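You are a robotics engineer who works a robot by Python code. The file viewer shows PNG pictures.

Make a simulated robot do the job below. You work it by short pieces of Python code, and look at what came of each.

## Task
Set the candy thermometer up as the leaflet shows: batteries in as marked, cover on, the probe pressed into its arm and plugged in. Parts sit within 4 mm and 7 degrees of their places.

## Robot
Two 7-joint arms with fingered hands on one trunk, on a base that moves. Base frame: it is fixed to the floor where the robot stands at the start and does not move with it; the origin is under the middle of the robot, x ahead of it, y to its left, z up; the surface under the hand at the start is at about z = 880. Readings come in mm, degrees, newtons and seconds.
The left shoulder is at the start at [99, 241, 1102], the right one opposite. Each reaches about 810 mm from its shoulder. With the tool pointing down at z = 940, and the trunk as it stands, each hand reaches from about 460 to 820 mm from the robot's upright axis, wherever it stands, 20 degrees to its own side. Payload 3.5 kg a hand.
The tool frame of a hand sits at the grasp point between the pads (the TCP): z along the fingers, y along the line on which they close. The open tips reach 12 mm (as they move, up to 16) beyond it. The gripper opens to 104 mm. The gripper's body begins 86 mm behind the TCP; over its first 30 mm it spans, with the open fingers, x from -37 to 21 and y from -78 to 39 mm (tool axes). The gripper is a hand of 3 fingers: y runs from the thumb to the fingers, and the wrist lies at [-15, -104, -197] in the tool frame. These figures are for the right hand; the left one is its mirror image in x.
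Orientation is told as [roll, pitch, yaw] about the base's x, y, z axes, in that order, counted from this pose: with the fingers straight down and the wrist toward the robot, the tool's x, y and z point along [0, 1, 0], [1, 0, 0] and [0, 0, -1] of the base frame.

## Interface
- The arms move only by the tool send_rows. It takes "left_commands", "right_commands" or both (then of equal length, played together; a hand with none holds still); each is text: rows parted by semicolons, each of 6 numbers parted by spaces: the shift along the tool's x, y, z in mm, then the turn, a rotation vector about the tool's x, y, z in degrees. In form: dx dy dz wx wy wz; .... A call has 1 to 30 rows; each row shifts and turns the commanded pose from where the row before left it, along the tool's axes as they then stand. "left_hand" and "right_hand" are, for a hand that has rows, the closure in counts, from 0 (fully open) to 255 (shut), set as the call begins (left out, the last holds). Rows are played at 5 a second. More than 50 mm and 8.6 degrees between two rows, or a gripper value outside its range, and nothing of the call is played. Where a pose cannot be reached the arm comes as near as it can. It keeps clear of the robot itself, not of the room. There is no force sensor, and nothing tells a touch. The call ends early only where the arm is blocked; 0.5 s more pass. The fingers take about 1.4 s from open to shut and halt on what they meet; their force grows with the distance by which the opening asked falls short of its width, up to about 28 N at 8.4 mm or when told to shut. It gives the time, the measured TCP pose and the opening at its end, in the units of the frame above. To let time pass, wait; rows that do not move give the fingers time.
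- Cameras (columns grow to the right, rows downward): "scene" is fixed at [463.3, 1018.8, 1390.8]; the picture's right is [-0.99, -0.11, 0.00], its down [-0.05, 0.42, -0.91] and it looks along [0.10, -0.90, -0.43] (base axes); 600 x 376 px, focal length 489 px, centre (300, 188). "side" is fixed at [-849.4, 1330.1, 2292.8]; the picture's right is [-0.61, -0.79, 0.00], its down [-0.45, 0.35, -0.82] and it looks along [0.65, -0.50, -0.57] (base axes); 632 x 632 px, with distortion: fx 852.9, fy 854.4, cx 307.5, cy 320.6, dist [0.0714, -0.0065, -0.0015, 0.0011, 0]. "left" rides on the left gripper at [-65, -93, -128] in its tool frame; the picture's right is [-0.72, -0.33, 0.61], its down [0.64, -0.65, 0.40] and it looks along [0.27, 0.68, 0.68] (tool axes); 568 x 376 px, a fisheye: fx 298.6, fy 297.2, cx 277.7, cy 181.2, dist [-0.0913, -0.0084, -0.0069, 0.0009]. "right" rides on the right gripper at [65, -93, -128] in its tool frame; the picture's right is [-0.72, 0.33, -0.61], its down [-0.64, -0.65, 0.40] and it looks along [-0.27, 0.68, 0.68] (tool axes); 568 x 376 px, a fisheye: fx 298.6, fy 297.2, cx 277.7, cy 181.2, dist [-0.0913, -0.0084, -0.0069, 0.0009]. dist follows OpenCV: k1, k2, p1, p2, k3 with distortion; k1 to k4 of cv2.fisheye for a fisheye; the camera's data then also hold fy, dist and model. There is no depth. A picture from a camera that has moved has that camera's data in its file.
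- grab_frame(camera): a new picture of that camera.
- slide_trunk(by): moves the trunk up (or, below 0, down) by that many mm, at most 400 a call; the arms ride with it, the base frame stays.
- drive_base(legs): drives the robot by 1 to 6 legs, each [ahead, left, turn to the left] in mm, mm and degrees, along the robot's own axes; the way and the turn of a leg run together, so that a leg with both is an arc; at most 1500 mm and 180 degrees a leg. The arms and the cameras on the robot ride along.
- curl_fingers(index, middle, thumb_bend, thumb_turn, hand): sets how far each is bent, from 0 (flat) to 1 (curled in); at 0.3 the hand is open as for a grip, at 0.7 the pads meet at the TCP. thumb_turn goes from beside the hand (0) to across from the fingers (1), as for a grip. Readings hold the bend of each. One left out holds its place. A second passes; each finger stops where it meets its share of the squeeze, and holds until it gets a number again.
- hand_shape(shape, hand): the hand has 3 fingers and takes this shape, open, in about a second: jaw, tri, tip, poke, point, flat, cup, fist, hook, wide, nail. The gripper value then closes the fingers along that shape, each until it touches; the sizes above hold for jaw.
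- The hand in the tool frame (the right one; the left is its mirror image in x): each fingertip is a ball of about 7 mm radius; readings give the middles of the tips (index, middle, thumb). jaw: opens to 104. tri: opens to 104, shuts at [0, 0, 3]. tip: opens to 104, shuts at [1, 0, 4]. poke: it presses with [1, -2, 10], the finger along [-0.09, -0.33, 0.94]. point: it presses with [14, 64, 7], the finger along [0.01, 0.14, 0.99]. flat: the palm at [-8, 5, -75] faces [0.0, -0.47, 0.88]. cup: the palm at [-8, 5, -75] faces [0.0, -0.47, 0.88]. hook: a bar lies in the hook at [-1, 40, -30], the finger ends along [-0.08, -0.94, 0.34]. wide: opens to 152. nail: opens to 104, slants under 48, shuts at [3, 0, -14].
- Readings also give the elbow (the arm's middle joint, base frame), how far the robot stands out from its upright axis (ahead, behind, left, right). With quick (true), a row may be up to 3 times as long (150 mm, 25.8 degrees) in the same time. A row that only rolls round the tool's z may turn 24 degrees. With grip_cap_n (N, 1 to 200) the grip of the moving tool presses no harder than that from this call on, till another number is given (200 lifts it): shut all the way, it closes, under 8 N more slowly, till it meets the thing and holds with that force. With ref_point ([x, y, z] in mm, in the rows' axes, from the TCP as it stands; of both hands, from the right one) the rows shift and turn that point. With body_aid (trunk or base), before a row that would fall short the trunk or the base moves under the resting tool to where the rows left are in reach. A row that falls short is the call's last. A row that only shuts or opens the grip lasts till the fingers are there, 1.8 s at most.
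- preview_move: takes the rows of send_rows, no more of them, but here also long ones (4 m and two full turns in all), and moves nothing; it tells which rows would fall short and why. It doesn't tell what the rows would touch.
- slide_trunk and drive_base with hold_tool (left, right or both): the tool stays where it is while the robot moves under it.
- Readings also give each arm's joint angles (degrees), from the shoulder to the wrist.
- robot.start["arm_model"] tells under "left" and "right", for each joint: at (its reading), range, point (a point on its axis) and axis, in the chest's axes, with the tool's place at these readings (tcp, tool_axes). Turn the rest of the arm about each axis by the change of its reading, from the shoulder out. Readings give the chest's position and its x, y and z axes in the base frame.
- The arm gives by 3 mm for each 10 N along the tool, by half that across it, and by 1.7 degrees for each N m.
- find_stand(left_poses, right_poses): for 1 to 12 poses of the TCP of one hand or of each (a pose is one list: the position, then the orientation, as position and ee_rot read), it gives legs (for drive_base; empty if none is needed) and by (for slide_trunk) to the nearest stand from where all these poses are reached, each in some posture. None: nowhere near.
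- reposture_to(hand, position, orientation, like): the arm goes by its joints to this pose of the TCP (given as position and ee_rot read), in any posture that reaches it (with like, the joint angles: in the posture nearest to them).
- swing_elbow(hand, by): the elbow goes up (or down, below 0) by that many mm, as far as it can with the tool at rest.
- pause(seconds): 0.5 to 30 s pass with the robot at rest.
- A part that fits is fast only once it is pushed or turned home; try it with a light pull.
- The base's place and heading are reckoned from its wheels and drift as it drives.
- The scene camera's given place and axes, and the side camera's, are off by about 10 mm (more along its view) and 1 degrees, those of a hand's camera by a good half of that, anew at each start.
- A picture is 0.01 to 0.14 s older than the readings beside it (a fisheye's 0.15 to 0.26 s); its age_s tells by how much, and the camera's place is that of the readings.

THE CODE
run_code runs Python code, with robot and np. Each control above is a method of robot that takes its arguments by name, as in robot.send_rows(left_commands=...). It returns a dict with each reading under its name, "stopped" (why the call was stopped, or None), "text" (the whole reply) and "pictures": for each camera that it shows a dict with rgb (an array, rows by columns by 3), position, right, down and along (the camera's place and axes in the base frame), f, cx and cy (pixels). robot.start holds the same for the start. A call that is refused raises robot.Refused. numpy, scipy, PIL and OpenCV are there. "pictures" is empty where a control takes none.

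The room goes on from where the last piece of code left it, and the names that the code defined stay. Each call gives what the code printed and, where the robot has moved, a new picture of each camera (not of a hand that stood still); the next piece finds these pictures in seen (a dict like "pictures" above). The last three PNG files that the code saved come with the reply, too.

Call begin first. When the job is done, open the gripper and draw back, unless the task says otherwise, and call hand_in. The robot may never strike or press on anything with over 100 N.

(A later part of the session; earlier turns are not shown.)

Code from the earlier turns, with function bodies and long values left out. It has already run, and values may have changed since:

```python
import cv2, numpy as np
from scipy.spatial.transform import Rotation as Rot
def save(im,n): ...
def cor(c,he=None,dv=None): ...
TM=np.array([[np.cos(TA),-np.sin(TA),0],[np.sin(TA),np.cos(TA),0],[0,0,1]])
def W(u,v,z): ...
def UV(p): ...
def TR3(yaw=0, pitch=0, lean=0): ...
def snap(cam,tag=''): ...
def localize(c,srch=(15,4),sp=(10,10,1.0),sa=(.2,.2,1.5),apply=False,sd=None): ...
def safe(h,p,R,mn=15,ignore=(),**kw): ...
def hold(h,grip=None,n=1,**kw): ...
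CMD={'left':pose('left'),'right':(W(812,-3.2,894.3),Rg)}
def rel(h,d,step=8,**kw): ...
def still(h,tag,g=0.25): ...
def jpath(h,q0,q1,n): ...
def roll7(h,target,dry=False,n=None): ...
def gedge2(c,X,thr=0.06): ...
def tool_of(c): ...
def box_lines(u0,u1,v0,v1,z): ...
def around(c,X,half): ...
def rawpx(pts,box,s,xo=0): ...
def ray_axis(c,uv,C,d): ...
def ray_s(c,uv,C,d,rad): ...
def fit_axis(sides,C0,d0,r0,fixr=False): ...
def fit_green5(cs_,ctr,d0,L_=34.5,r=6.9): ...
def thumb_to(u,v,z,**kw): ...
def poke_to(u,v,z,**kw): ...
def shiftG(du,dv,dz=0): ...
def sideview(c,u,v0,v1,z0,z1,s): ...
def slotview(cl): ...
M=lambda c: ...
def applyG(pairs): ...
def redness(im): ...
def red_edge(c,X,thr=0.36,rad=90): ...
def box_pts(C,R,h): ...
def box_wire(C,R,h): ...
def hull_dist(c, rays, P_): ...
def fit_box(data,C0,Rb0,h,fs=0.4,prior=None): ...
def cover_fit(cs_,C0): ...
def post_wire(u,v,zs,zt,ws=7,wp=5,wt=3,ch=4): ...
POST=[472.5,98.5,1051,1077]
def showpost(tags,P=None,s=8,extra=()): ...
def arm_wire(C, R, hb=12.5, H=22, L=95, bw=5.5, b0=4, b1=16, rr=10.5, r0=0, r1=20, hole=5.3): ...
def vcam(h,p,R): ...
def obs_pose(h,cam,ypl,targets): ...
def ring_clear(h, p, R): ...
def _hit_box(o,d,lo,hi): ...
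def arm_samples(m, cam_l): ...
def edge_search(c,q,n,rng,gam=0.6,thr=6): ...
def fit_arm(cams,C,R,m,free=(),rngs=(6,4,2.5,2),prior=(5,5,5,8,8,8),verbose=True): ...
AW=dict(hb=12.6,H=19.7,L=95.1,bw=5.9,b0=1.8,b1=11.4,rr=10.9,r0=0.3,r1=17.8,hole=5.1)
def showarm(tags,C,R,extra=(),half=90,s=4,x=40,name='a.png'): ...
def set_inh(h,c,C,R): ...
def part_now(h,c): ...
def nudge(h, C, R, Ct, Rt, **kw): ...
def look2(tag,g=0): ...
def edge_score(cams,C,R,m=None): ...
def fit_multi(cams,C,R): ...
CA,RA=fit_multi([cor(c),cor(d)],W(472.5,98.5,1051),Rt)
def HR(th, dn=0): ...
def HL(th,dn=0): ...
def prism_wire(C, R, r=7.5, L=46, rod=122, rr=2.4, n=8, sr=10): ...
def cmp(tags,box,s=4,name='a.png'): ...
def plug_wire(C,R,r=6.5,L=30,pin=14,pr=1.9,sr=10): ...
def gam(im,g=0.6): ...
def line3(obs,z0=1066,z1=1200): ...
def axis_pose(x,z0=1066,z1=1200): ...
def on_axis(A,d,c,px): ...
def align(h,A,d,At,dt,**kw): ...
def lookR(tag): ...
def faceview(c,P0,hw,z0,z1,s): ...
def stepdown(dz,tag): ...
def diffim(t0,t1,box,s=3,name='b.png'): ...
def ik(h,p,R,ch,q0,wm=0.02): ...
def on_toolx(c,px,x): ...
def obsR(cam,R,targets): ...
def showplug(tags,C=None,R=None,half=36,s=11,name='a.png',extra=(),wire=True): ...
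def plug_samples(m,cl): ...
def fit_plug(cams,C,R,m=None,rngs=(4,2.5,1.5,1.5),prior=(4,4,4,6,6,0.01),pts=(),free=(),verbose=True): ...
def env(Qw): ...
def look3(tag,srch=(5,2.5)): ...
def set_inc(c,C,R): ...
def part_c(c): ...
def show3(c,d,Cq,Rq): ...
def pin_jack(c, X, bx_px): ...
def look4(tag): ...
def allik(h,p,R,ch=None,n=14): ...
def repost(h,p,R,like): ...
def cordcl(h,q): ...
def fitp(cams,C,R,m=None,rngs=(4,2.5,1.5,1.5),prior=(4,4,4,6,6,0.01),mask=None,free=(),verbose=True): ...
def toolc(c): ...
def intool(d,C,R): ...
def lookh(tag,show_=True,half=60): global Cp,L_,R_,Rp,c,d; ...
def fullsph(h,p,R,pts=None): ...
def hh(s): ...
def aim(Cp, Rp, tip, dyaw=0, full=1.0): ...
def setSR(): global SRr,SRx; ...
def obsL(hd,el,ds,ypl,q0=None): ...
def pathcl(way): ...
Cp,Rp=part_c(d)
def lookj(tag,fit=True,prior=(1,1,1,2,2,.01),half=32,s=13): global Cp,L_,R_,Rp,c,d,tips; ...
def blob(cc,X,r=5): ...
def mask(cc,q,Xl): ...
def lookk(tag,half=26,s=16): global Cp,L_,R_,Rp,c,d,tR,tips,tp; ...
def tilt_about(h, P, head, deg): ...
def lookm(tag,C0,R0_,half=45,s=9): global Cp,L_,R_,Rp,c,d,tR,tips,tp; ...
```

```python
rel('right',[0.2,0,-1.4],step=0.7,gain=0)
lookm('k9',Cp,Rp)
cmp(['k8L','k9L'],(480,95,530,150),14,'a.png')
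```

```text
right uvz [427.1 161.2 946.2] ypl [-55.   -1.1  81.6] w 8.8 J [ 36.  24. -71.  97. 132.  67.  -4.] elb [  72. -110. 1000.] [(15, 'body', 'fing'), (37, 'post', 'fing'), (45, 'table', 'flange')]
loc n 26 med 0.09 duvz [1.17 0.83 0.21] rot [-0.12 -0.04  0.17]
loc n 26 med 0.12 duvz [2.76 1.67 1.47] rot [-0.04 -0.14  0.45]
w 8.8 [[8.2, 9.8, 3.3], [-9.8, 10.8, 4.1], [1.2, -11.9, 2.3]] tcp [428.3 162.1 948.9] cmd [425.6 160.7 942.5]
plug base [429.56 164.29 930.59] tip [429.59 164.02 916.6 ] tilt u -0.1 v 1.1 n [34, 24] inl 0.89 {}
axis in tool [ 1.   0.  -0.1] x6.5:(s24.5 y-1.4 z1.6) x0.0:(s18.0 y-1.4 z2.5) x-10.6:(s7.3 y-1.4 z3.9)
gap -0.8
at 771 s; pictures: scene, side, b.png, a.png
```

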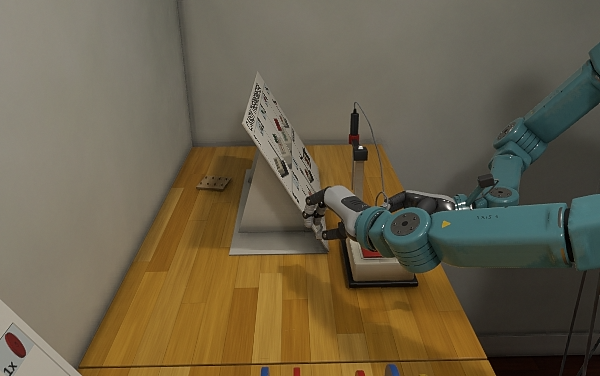

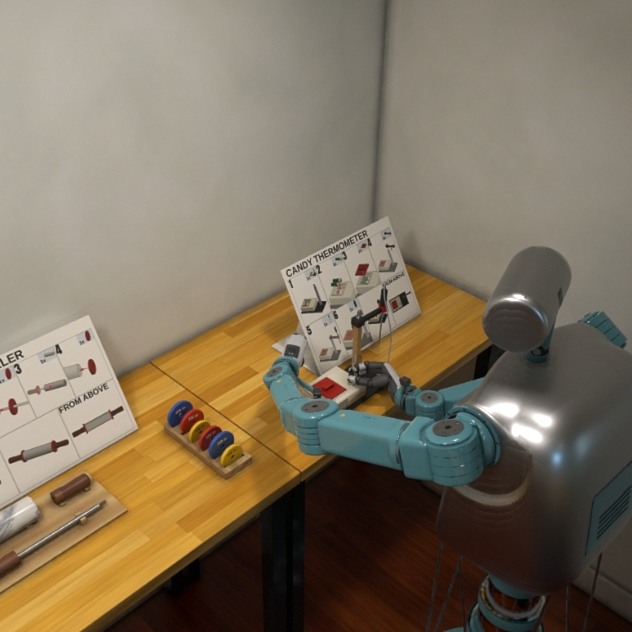

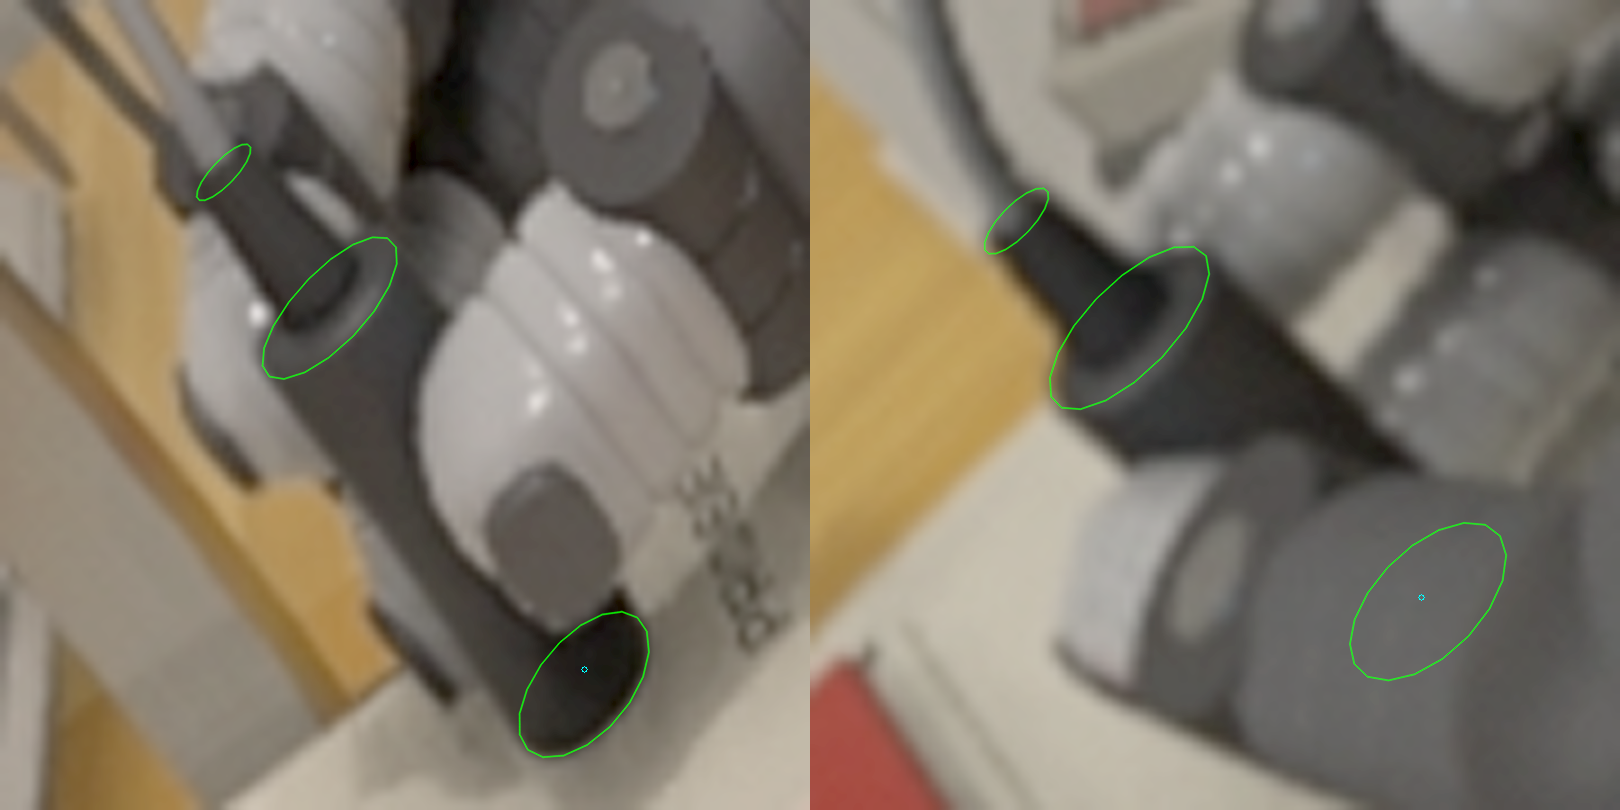

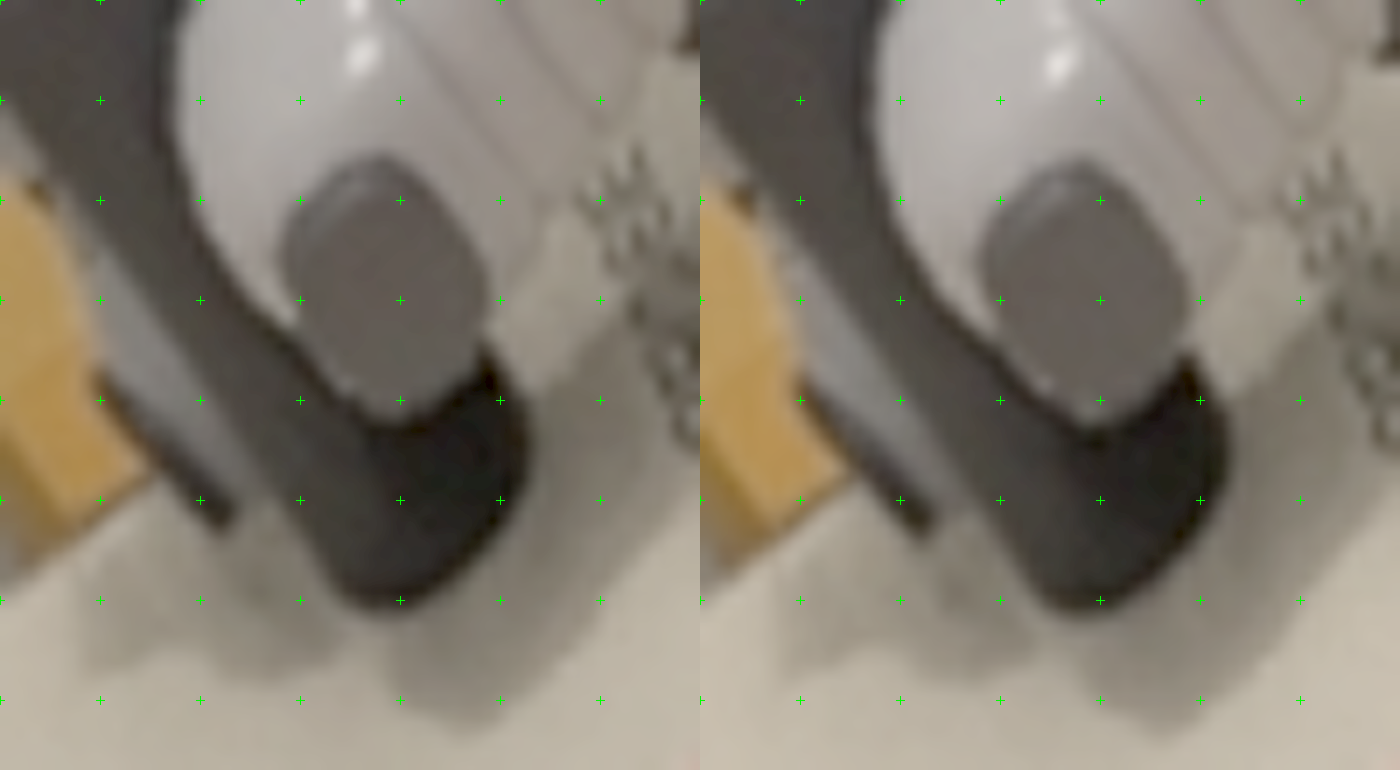

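```python
rel('right',[0.5,0.2,6.3],step=1.5,gain=0)
hold('right',205,1)
rel('right',[0,0,1.5],step=1.5,gain=0)
lookm('k10',Cp,Rp)
hold('right',255,1,grip_cap_n=2.5);hold('right',None,3)
lookm('k11',Cp,Rp)
rel('right',[0,0,2.5],step=0.6,gain=0)
lookm('k12',Cp,Rp)
cmp(['k9L','k10L','k11L','k12L'],(470,70,525,150),8,'a.png')
```

```text
right uvz [427.  161.1 947. ] ypl [-55.1  -0.6  81.2] w 8.7 J [ 36.  24. -70.  97. 133.  67.  -5.] elb [  72. -110. 1000.] [(16, 'body', 'fing'), (37, 'post', 'fing'), (47, 'table', 'flange')]
right w 21.2 [[9.6, 15.4, 4.0], [-9.3, 18.4, 4.1], [0.4, -17.9, 1.7]]
right uvz [427.5 162.  946.8] ypl [-54.9  -0.6  80.8] w 21.8 J [ 37.  24. -70.  97. 133.  67.  -6.] elb [  72. -109. 1002.] [(15, 'body', 'fing'), (36, 'post', 'fing'), (47, 'table', 'flange')]
loc n 26 med 0.12 duvz [-0.09  0.73  0.16] rot [-0.14  0.04  0.16]
loc n 27 med 0.11 duvz [1.51 0.53 0.7 ] rot [-0.08 -0.05  0.56]
w 19.5 [[5.2, 17.8, 4.3], [-10.9, 16.8, 2.7], [0.4, -18.0, 3.5]] tcp [428.5 162.9 949.5] cmd [426.1 160.9 950.3]
plug base [428.65 164.52 931.18] tip [428.54 164.54 917.18] tilt u 0.5 v -0.1 n [34, 34] inl 0.85 {}
axis in tool [ 1.   0.  -0.2] x6.5:(s24.7 y-1.0 z0.2) x0.0:(s18.1 y-1.1 z1.2) x-10.6:(s7.4 y-1.3 z2.8)
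gap -0.2
right w 9.0 [[5.3, 12.6, 3.5], [-10.9, 12.5, 4.4], [0.3, -12.7, 3.0]]
right w 9.0 [[5.3, 12.6, 3.5], [-10.9, 12.5, 4.4], [0.3, -12.7, 3.0]]
loc n 26 med 0.13 duvz [-0.09  0.78  0.13] rot [-0.14  0.04  0.16]
loc n 28 med 0.13 duvz [1.43 0.49 0.71] rot [-0.07 -0.05  0.58]
w 9.0 [[5.3, 12.6, 3.5], [-10.9, 12.5, 4.4], [0.3, -12.7, 3.0]] tcp [428.3 162.9 949.6] cmd [426.1 160.9 950.3]
plug base [428.71 164.09 931.03] tip [428.63 164.03 917.03] tilt u 0.4 v 0.2 n [35, 26] inl 0.87 {}
axis in tool [ 1.   0.  -0.2] x6.5:(s25.0 y-0.6 z0.2) x0.0:(s18.4 y-0.7 z1.2) x-10.6:(s7.7 y-0.9 z2.8)
gap -0.4
right uvz [426.9 161.3 949.1] ypl [-55.   -0.6  80.7] w 8.4 J [ 37.  24. -70.  98. 134.  67.  -6.] elb [  73. -110. 1002.] [(16, 'body', 'fing'), (37, 'post', 'fing'), (49, 'table', 'flange')]
loc n 26 med 0.12 duvz [-0.09  0.75  0.14] rot [-0.13  0.05  0.17]
loc n 26 med 0.11 duvz [1.61 0.99 0.76] rot [-0.04 -0.07  0.47]
w 8.4 [[5.3, 12.6, 3.5], [-11.5, 11.5, 4.1], [-1.0, -12.9, 3.0]] tcp [428.5 162.6 951.7] cmd [426.1 160.9 952.8]
plug base [428.4  164.28 931.22] tip [428.4  164.38 917.22] tilt u 0.0 v -0.4 n [34, 26] inl 0.85 {}
axis in tool [ 1.   0.  -0.2] x6.5:(s26.9 y-1.2 z-0.3) x0.0:(s20.3 y-1.3 z0.8) x-10.6:(s9.6 y-1.5 z2.5)
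gap -0.2
at 779 s; pictures: scene, right, side, b.png, a.png
```

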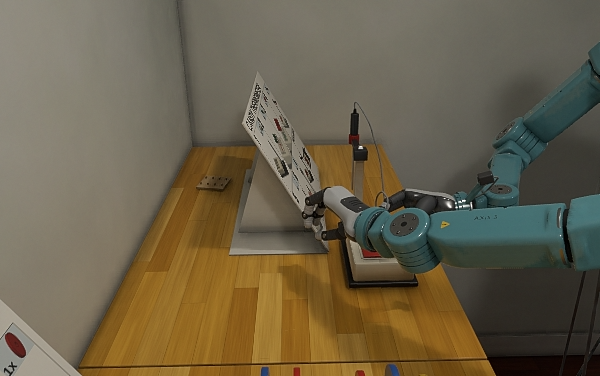

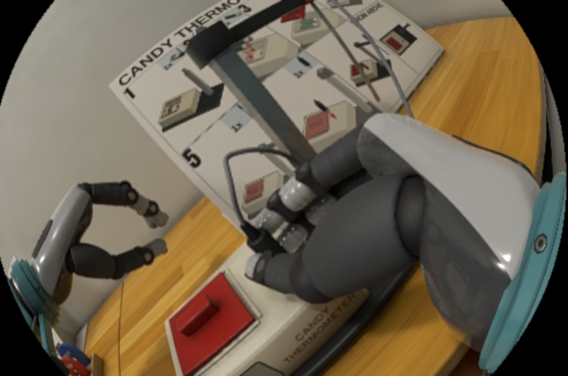

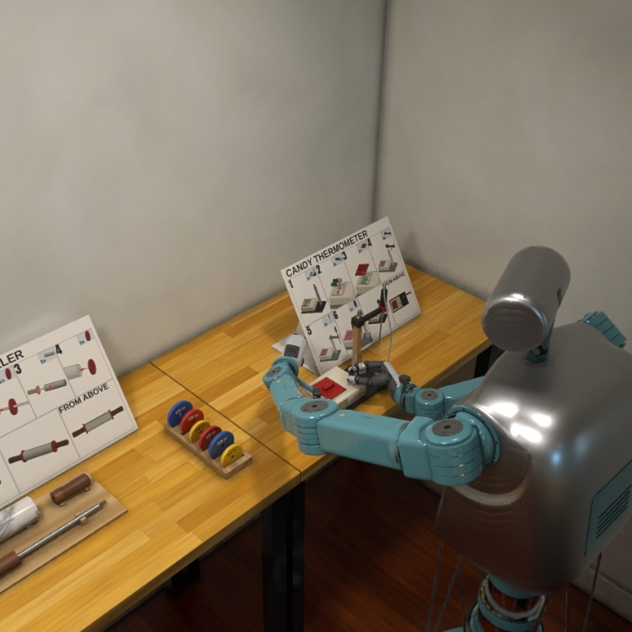

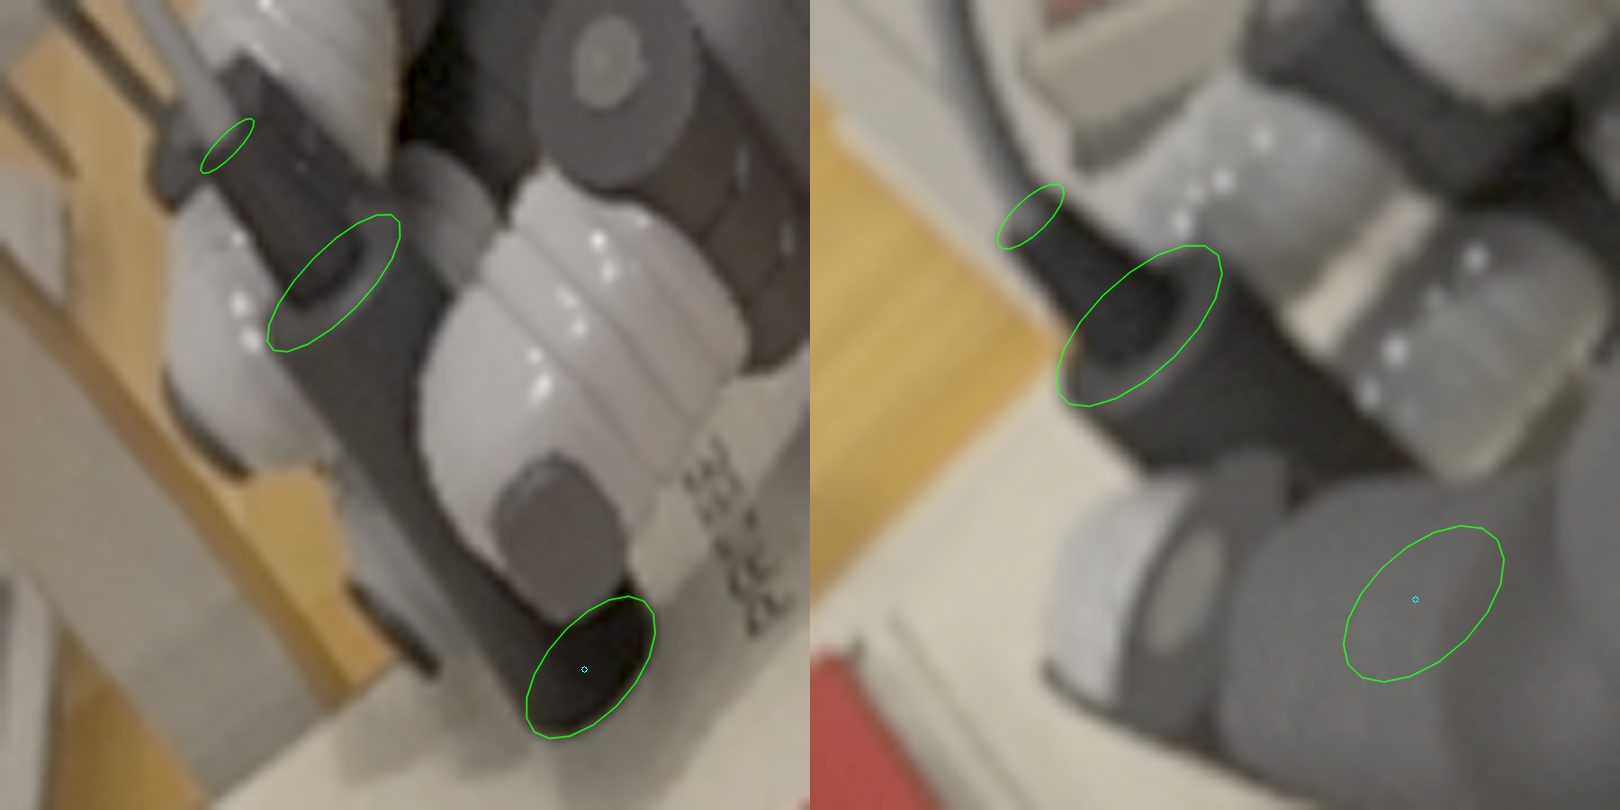

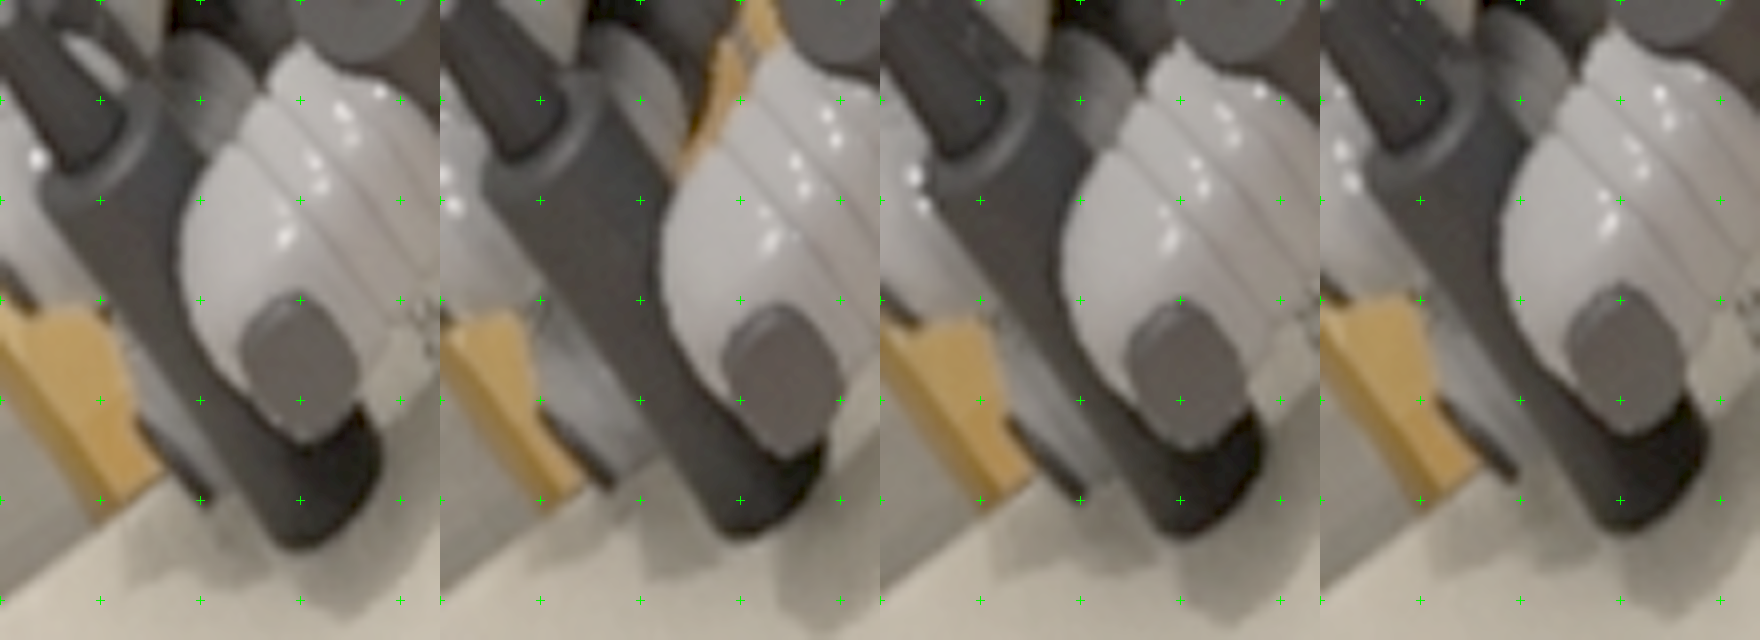

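```python
rel('right',[0,0,-0.8],step=0.8,gain=0)
hold('right',255,1,grip_cap_n=22)
rel('right',[0,0,-6],step=1.0,gain=0)
lookm('k13',Cp,Rp)
rel('right',[0,0,5.5],step=1.5,gain=0)
hold('right',185,1)
lookm('k14',Cp,Rp)
cmp(['k10L','k13L','k14L'],(470,70,540,150),8,'a.png')
```

```text
right uvz [427.1 161.2 949.3] ypl [-55.   -0.7  80.9] w 7.7 J [ 37.  24. -70.  98. 133.  67.  -6.] elb [  73. -110. 1001.] [(16, 'body', 'fing'), (36, 'post', 'fing'), (48, 'table', 'flange')]
right w 8.4 [[6.6, 11.4, 3.7], [-10.0, 11.4, 4.5], [-0.2, -11.3, 3.7]]
right uvz [428.1 162.3 947.8] ypl [-55.   -0.6  81.3] w 7.5 J [ 36.  24. -70.  97. 133.  67.  -5.] elb [  74. -108. 1000.] [(14, 'body', 'fing'), (36, 'post', 'fing'), (46, 'table', 'flange')]
loc n 26 med 0.11 duvz [-0.27  0.8  -0.09] rot [-0.1  -0.09  0.15]
loc n 26 med 0.12 duvz [0.12 1.86 2.18] rot [-0.02 -0.09  0.46]
w 7.5 [[5.6, 11.7, 3.0], [-10.9, 9.9, 4.5], [0.6, -11.3, 2.5]] tcp [429.2 163.  949.9] cmd [426.1 160.9 946. ]
plug base [429.29 164.02 931.14] tip [429.18 164.32 917.15] tilt u 0.5 v -1.2 n [34, 24] inl 0.84 {}
axis in tool [ 1.   0.  -0.2] x6.5:(s25.2 y-0.2 z-0.5) x0.0:(s18.6 y-0.4 z0.5) x-10.6:(s7.9 y-0.8 z2.2)
gap -0.3
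right uvz [427.  161.9 949. ] ypl [-55.   -0.7  80.9] w 7.6 J [ 36.  24. -70.  98. 133.  67.  -6.] elb [  71. -107. 1001.] [(16, 'body', 'fing'), (36, 'post', 'fing'), (48, 'table', 'flange')]
right w 26.6 [[6.1, 21.4, 3.7], [-11.3, 21.8, 4.0], [0.2, -23.6, 2.7]]
loc n 26 med 0.13 duvz [ 0.05  0.33 -0.51] rot [-0.04 -0.01  0.11]
loc n 29 med 0.12 duvz [1.33 0.48 1.68] rot [ 0.06 -0.15  0.48]
w 26.7 [[6.1, 21.4, 3.7], [-11.3, 21.8, 4.0], [0.2, -23.6, 2.7]] tcp [428.6 163.  951.7] cmd [426.1 160.9 951.5]
plug base [428.84 164.11 931.21] tip [428.88 164.3  917.21] tilt u -0.2 v -0.8 n [36, 41] inl 0.86 {}
axis in tool [ 1.   0.  -0.2] x6.5:(s27.0 y-0.4 z-0.4) x0.0:(s20.4 y-0.6 z0.7) x-10.6:(s9.6 y-0.8 z2.5)
gap -0.2
at 785 s; pictures: scene, right, side, b.png, a.png
```

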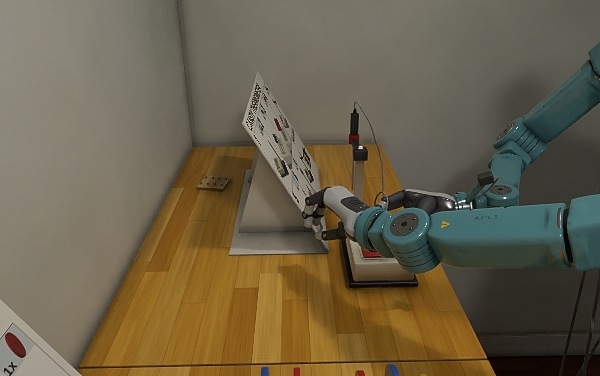

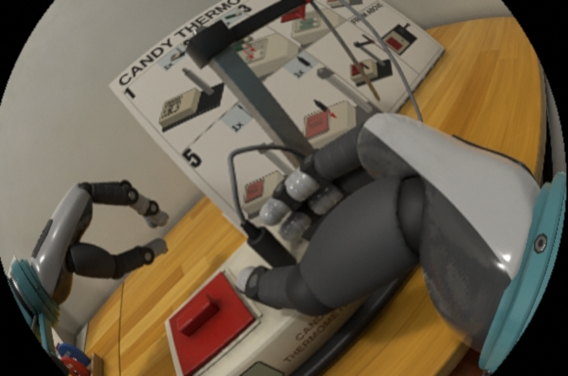

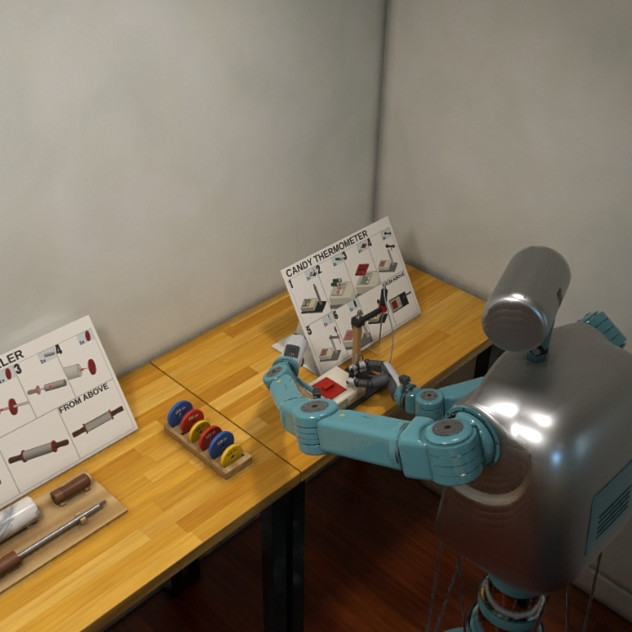

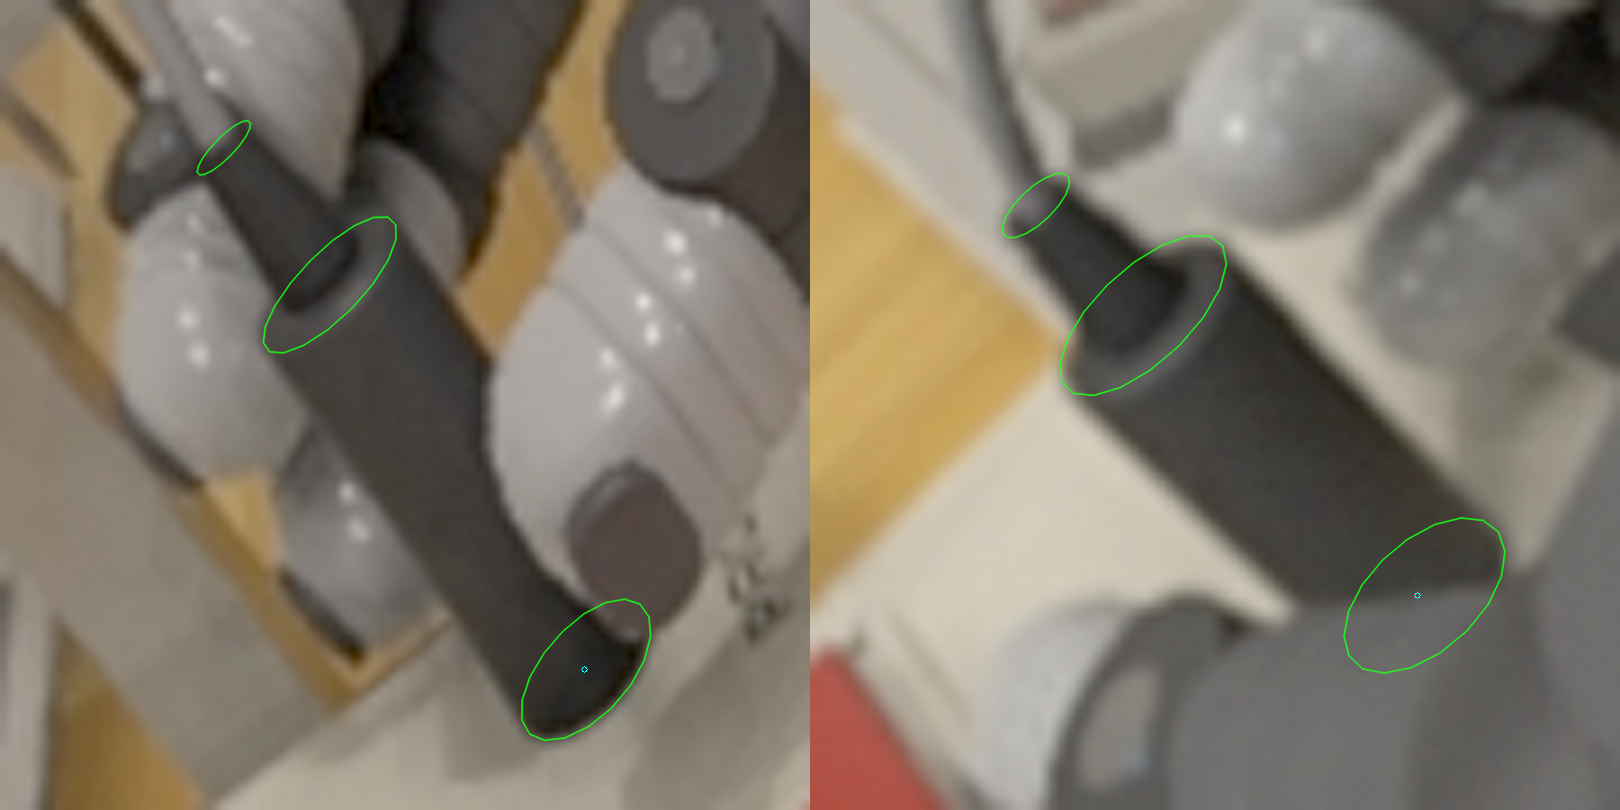

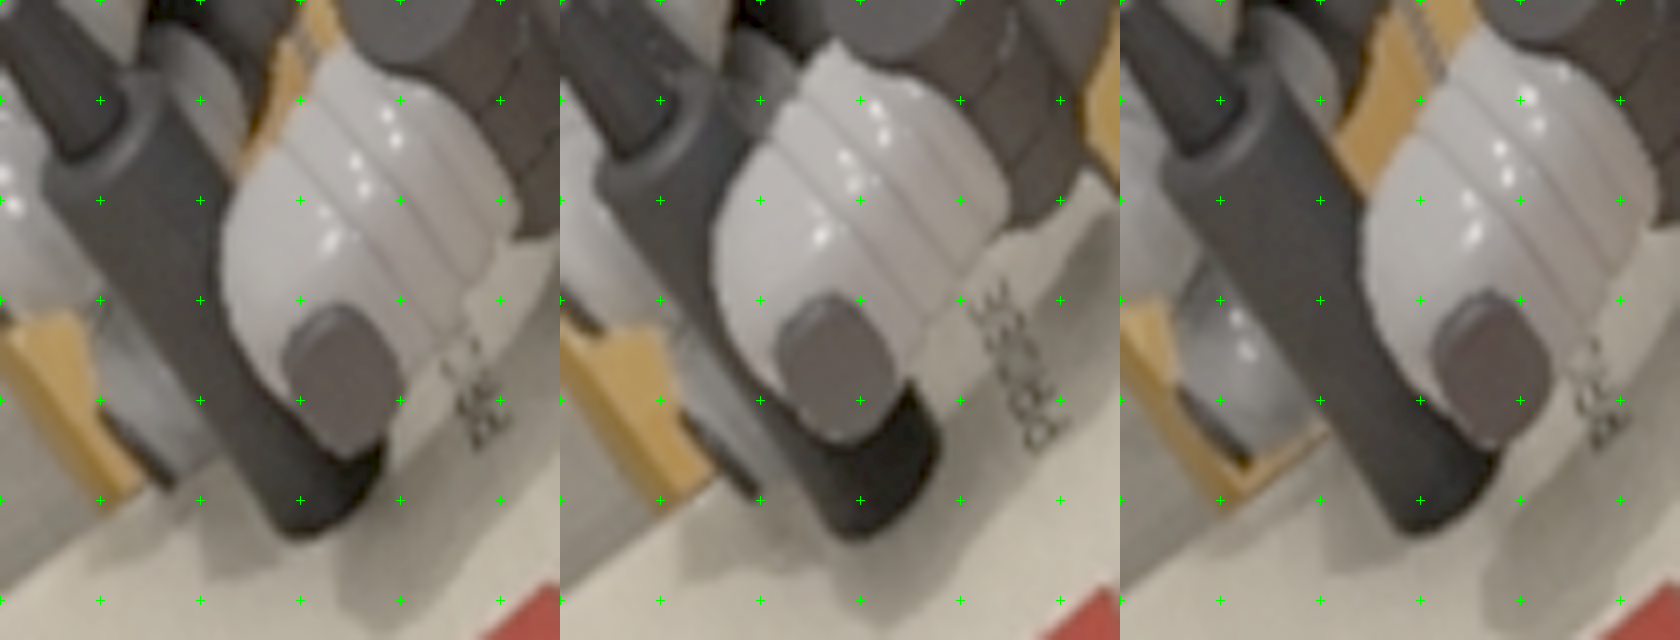

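```python
p,R=CMD['right']
safe('right',p-R[:,2]*30+[0,0,3],R,mn=8,step=8)
safe('right',p-R[:,2]*100+[0,0,25],R,mn=8,step=15)
d=still('right','f1R',0.3);c=snap('left','f1L')
localize(c,srch=(5,2.5),sp=(3,3,1));localize(d,srch=(8,3),sp=(4,4,1))
save(cv2.resize(gam(d['rgb']),None,fx=2.5,fy=2.5,interpolation=cv2.INTER_CUBIC),'a.png')
save(cv2.resize(gam(c['rgb']),None,fx=2.5,fy=2.5,interpolation=cv2.INTER_CUBIC),'b.png')
```

```text
right uvz [402.8 144.6 957.3] ypl [-55.   -0.6  80.9] w 26.7 J [ 35.  29. -71. 105. 133.  70.  -7.] elb [  61. -134. 1004.] [(40, 'body', 'fing'), (60, 'post', 'fing'), (61, 'table', 'palm')]
right uvz [344.7 106.1 992.8] ypl [-55.   -0.6  80.9] w 26.7 J [ 30.  40. -71. 124. 133.  76. -10.] elb [  28. -186. 1022.] [(99, 'table', 'fing'), (110, 'body', 'fing'), (123, 'beam', 'fing')]
loc n 27 med 0.13 duvz [-0.29  0.43 -0.21] rot [0.   0.03 0.14]
loc n 30 med 0.08 duvz [1.7  0.78 0.1 ] rot [-0.11 -0.14  0.29]
at 788 s; pictures: scene, right, side, a.png, b.png
```

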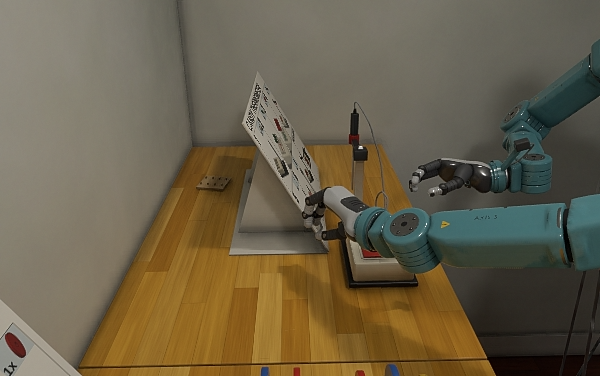

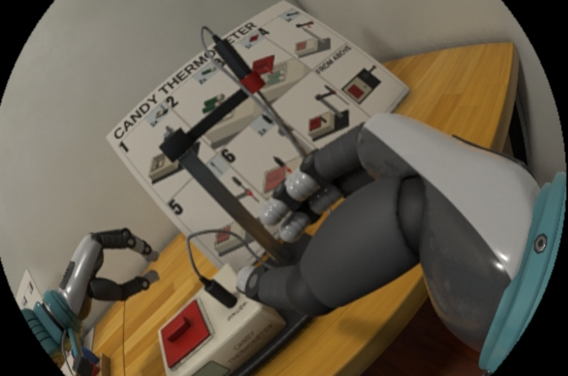

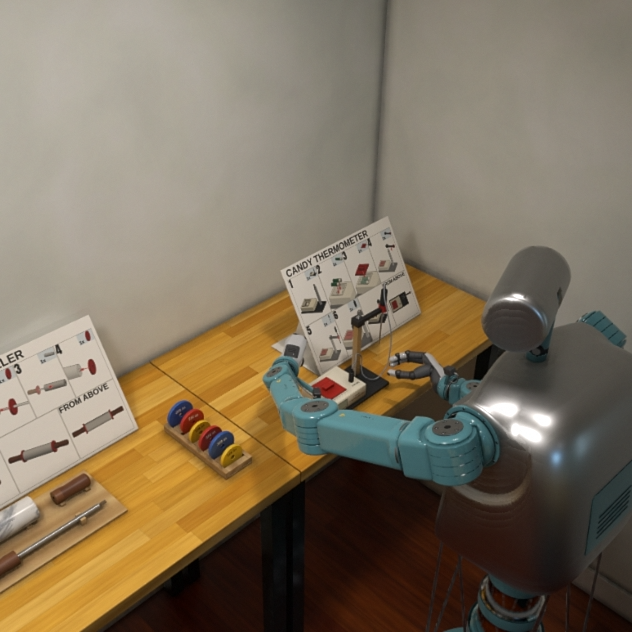

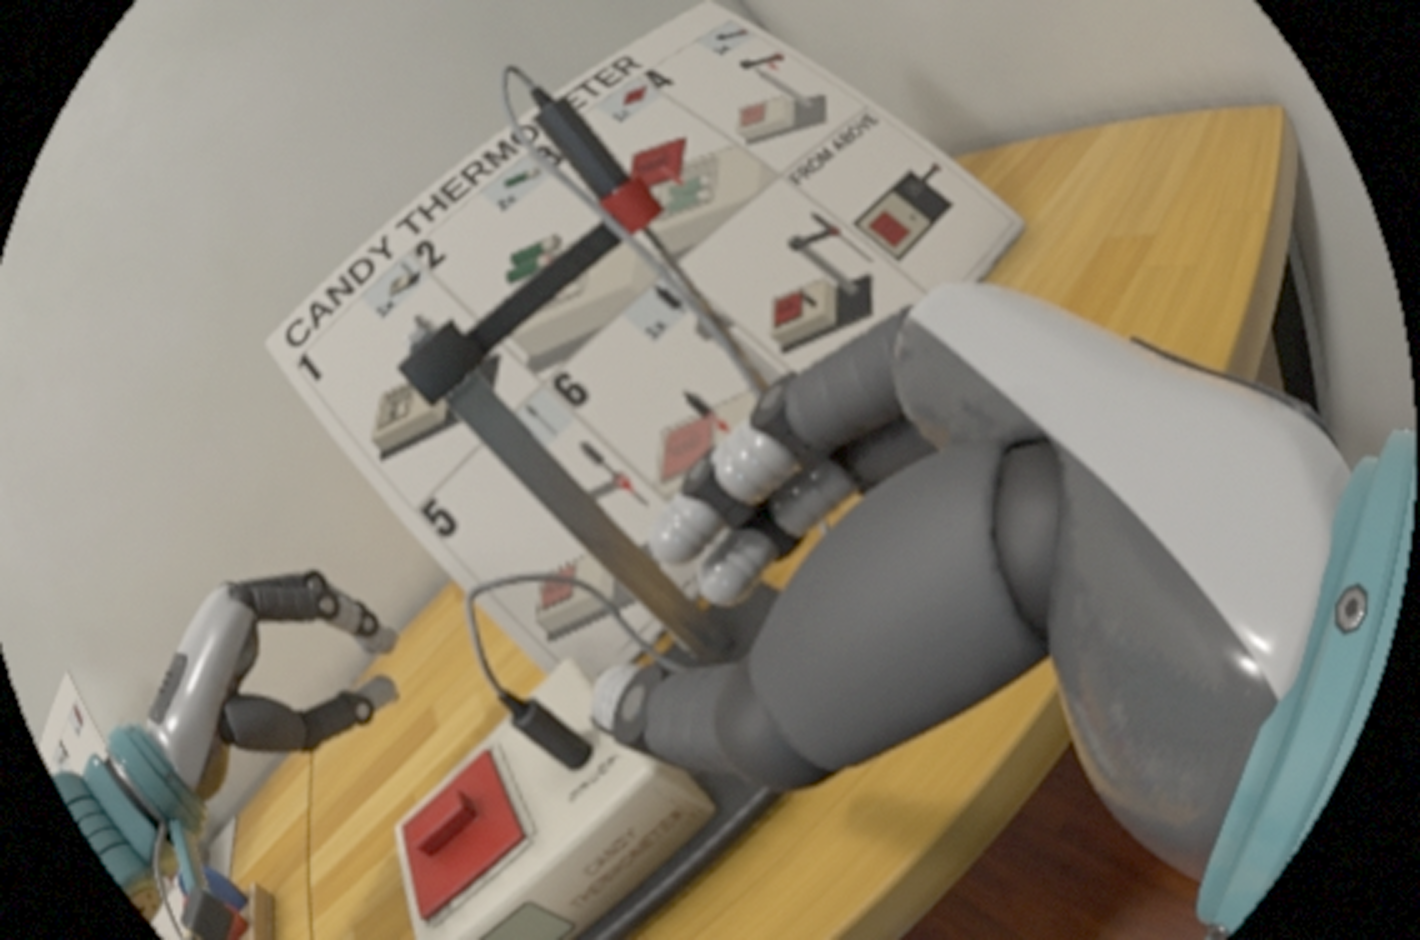

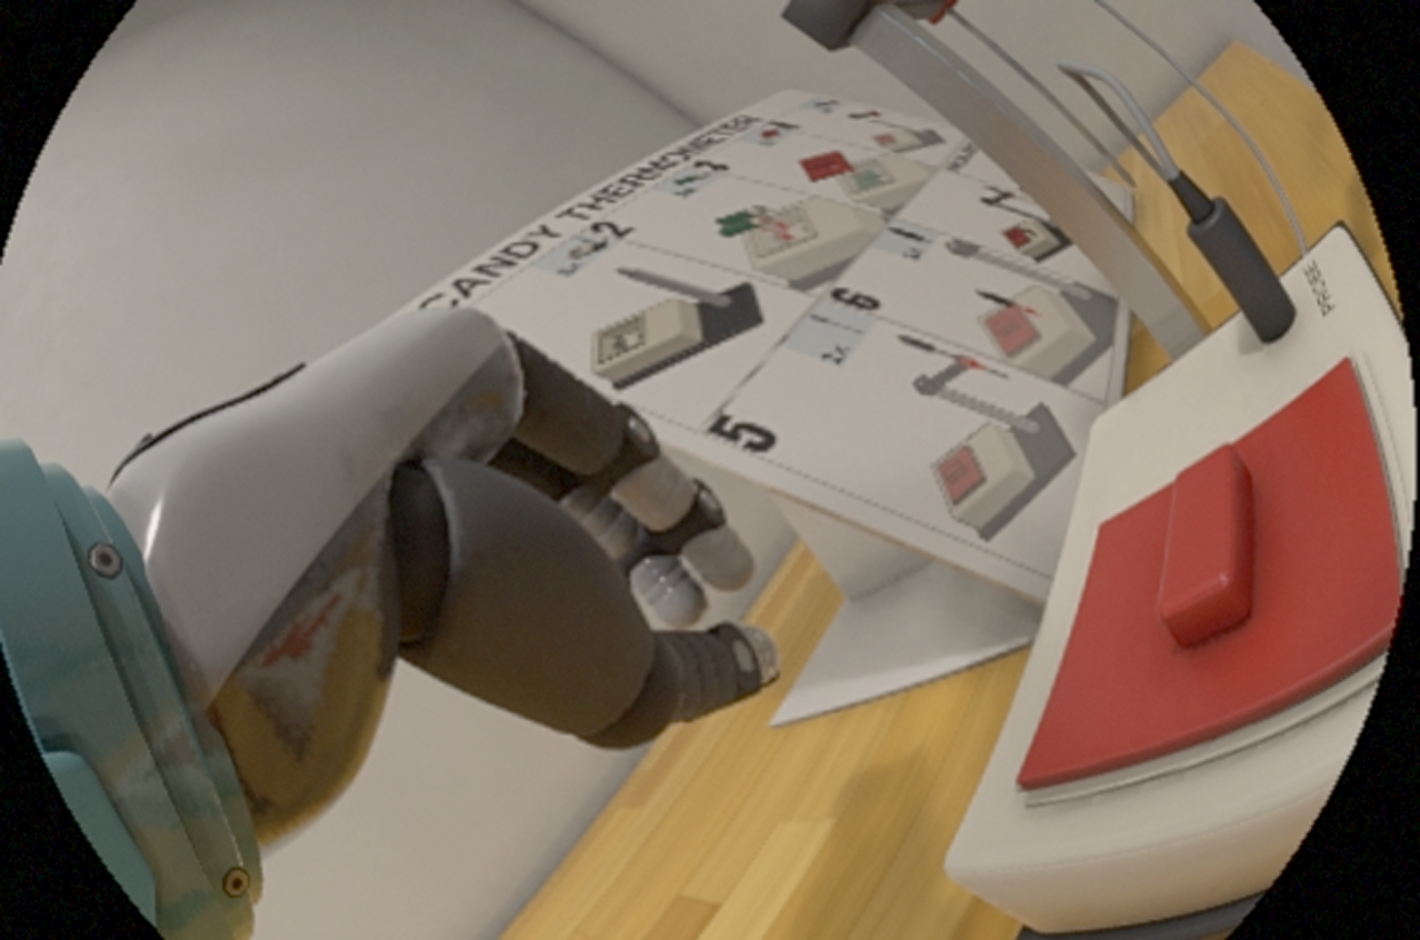

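```python
cCov=c
safe('left',W(535,262,1000),TR3(-40,-38,8),mn=20,step=12,astep=4)
safe('left',W(510,300,1070),TR3(-25,-30,-5),mn=30,step=20,astep=4)
c=still('left','f2L',0.3);localize(c,srch=(8,3),sp=(4,4,1))
print(UV(CA),Rot.from_matrix(TM.T@RA).as_euler('xyz',degrees=True),AW,POST)
CA2,RA2,_=fit_arm([cor(c),cor(d)],CA,RA,AW,rngs=(4,2.5,2,1.5))
print('ring top',UV(CA2+RA2@np.array([AW['L'],0,AW['r1']])),'ring nominal level',UV(CA2+[0,0,AW['r1']]+TM@[0,-AW['L'],0]))
showarm(['f2L','f1R'],CA2,RA2,half=80,s=5)
save(cv2.resize(gam(c['rgb']),None,fx=2.5,fy=2.5,interpolation=cv2.INTER_CUBIC),'b.png')
```

```text
left uvz [ 535.6  260.1 1000. ] ypl [-39.6 -38.3   7.7] w 10.6 J [ 67.  26. -74.  79.  12. -20.  48.] elb [ 170.  579. 1117.] [(68, 'body', 'fing'), (104, 'leaf', 'fing'), (116, 'table', 'fing')]
left uvz [ 508.1  297.2 1069.2] ypl [-25. -30.  -5.] w 10.6 J [ 78.  35. -76.  93.  34. -37.  51.] elb [ 174.  622. 1173.] [(149, 'body', 'fing'), (165, 'leaf', 'fing'), (184, 'beam', 'fing')]
loc n 43 med 0.08 duvz [ 0.3   1.08 -0.73] rot [-0.06 -0.02  0.03]
[ 472.9   99.  1051.1] [ -0.1   1.8 -89.5] {'hb': 12.6, 'H': 19.7, 'L': 95.1, 'bw': 5.9, 'b0': 1.8, 'b1': 11.4, 'rr': 10.9, 'r0': 0.3, 'r1': 17.8, 'hole': 5.1} [472.5, 98.5, 1051, 1077]
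arm [ 472.88   99.19 1050.72] rpy [ -1.12   1.65 -89.5 ] n [141, 169] inl 0.67 {}
ring top [ 474.1    3.6 1065.8] ring nominal level [ 472.9    4.1 1068.5]
at 792 s; pictures: scene, left, side, a.png, b.png
```

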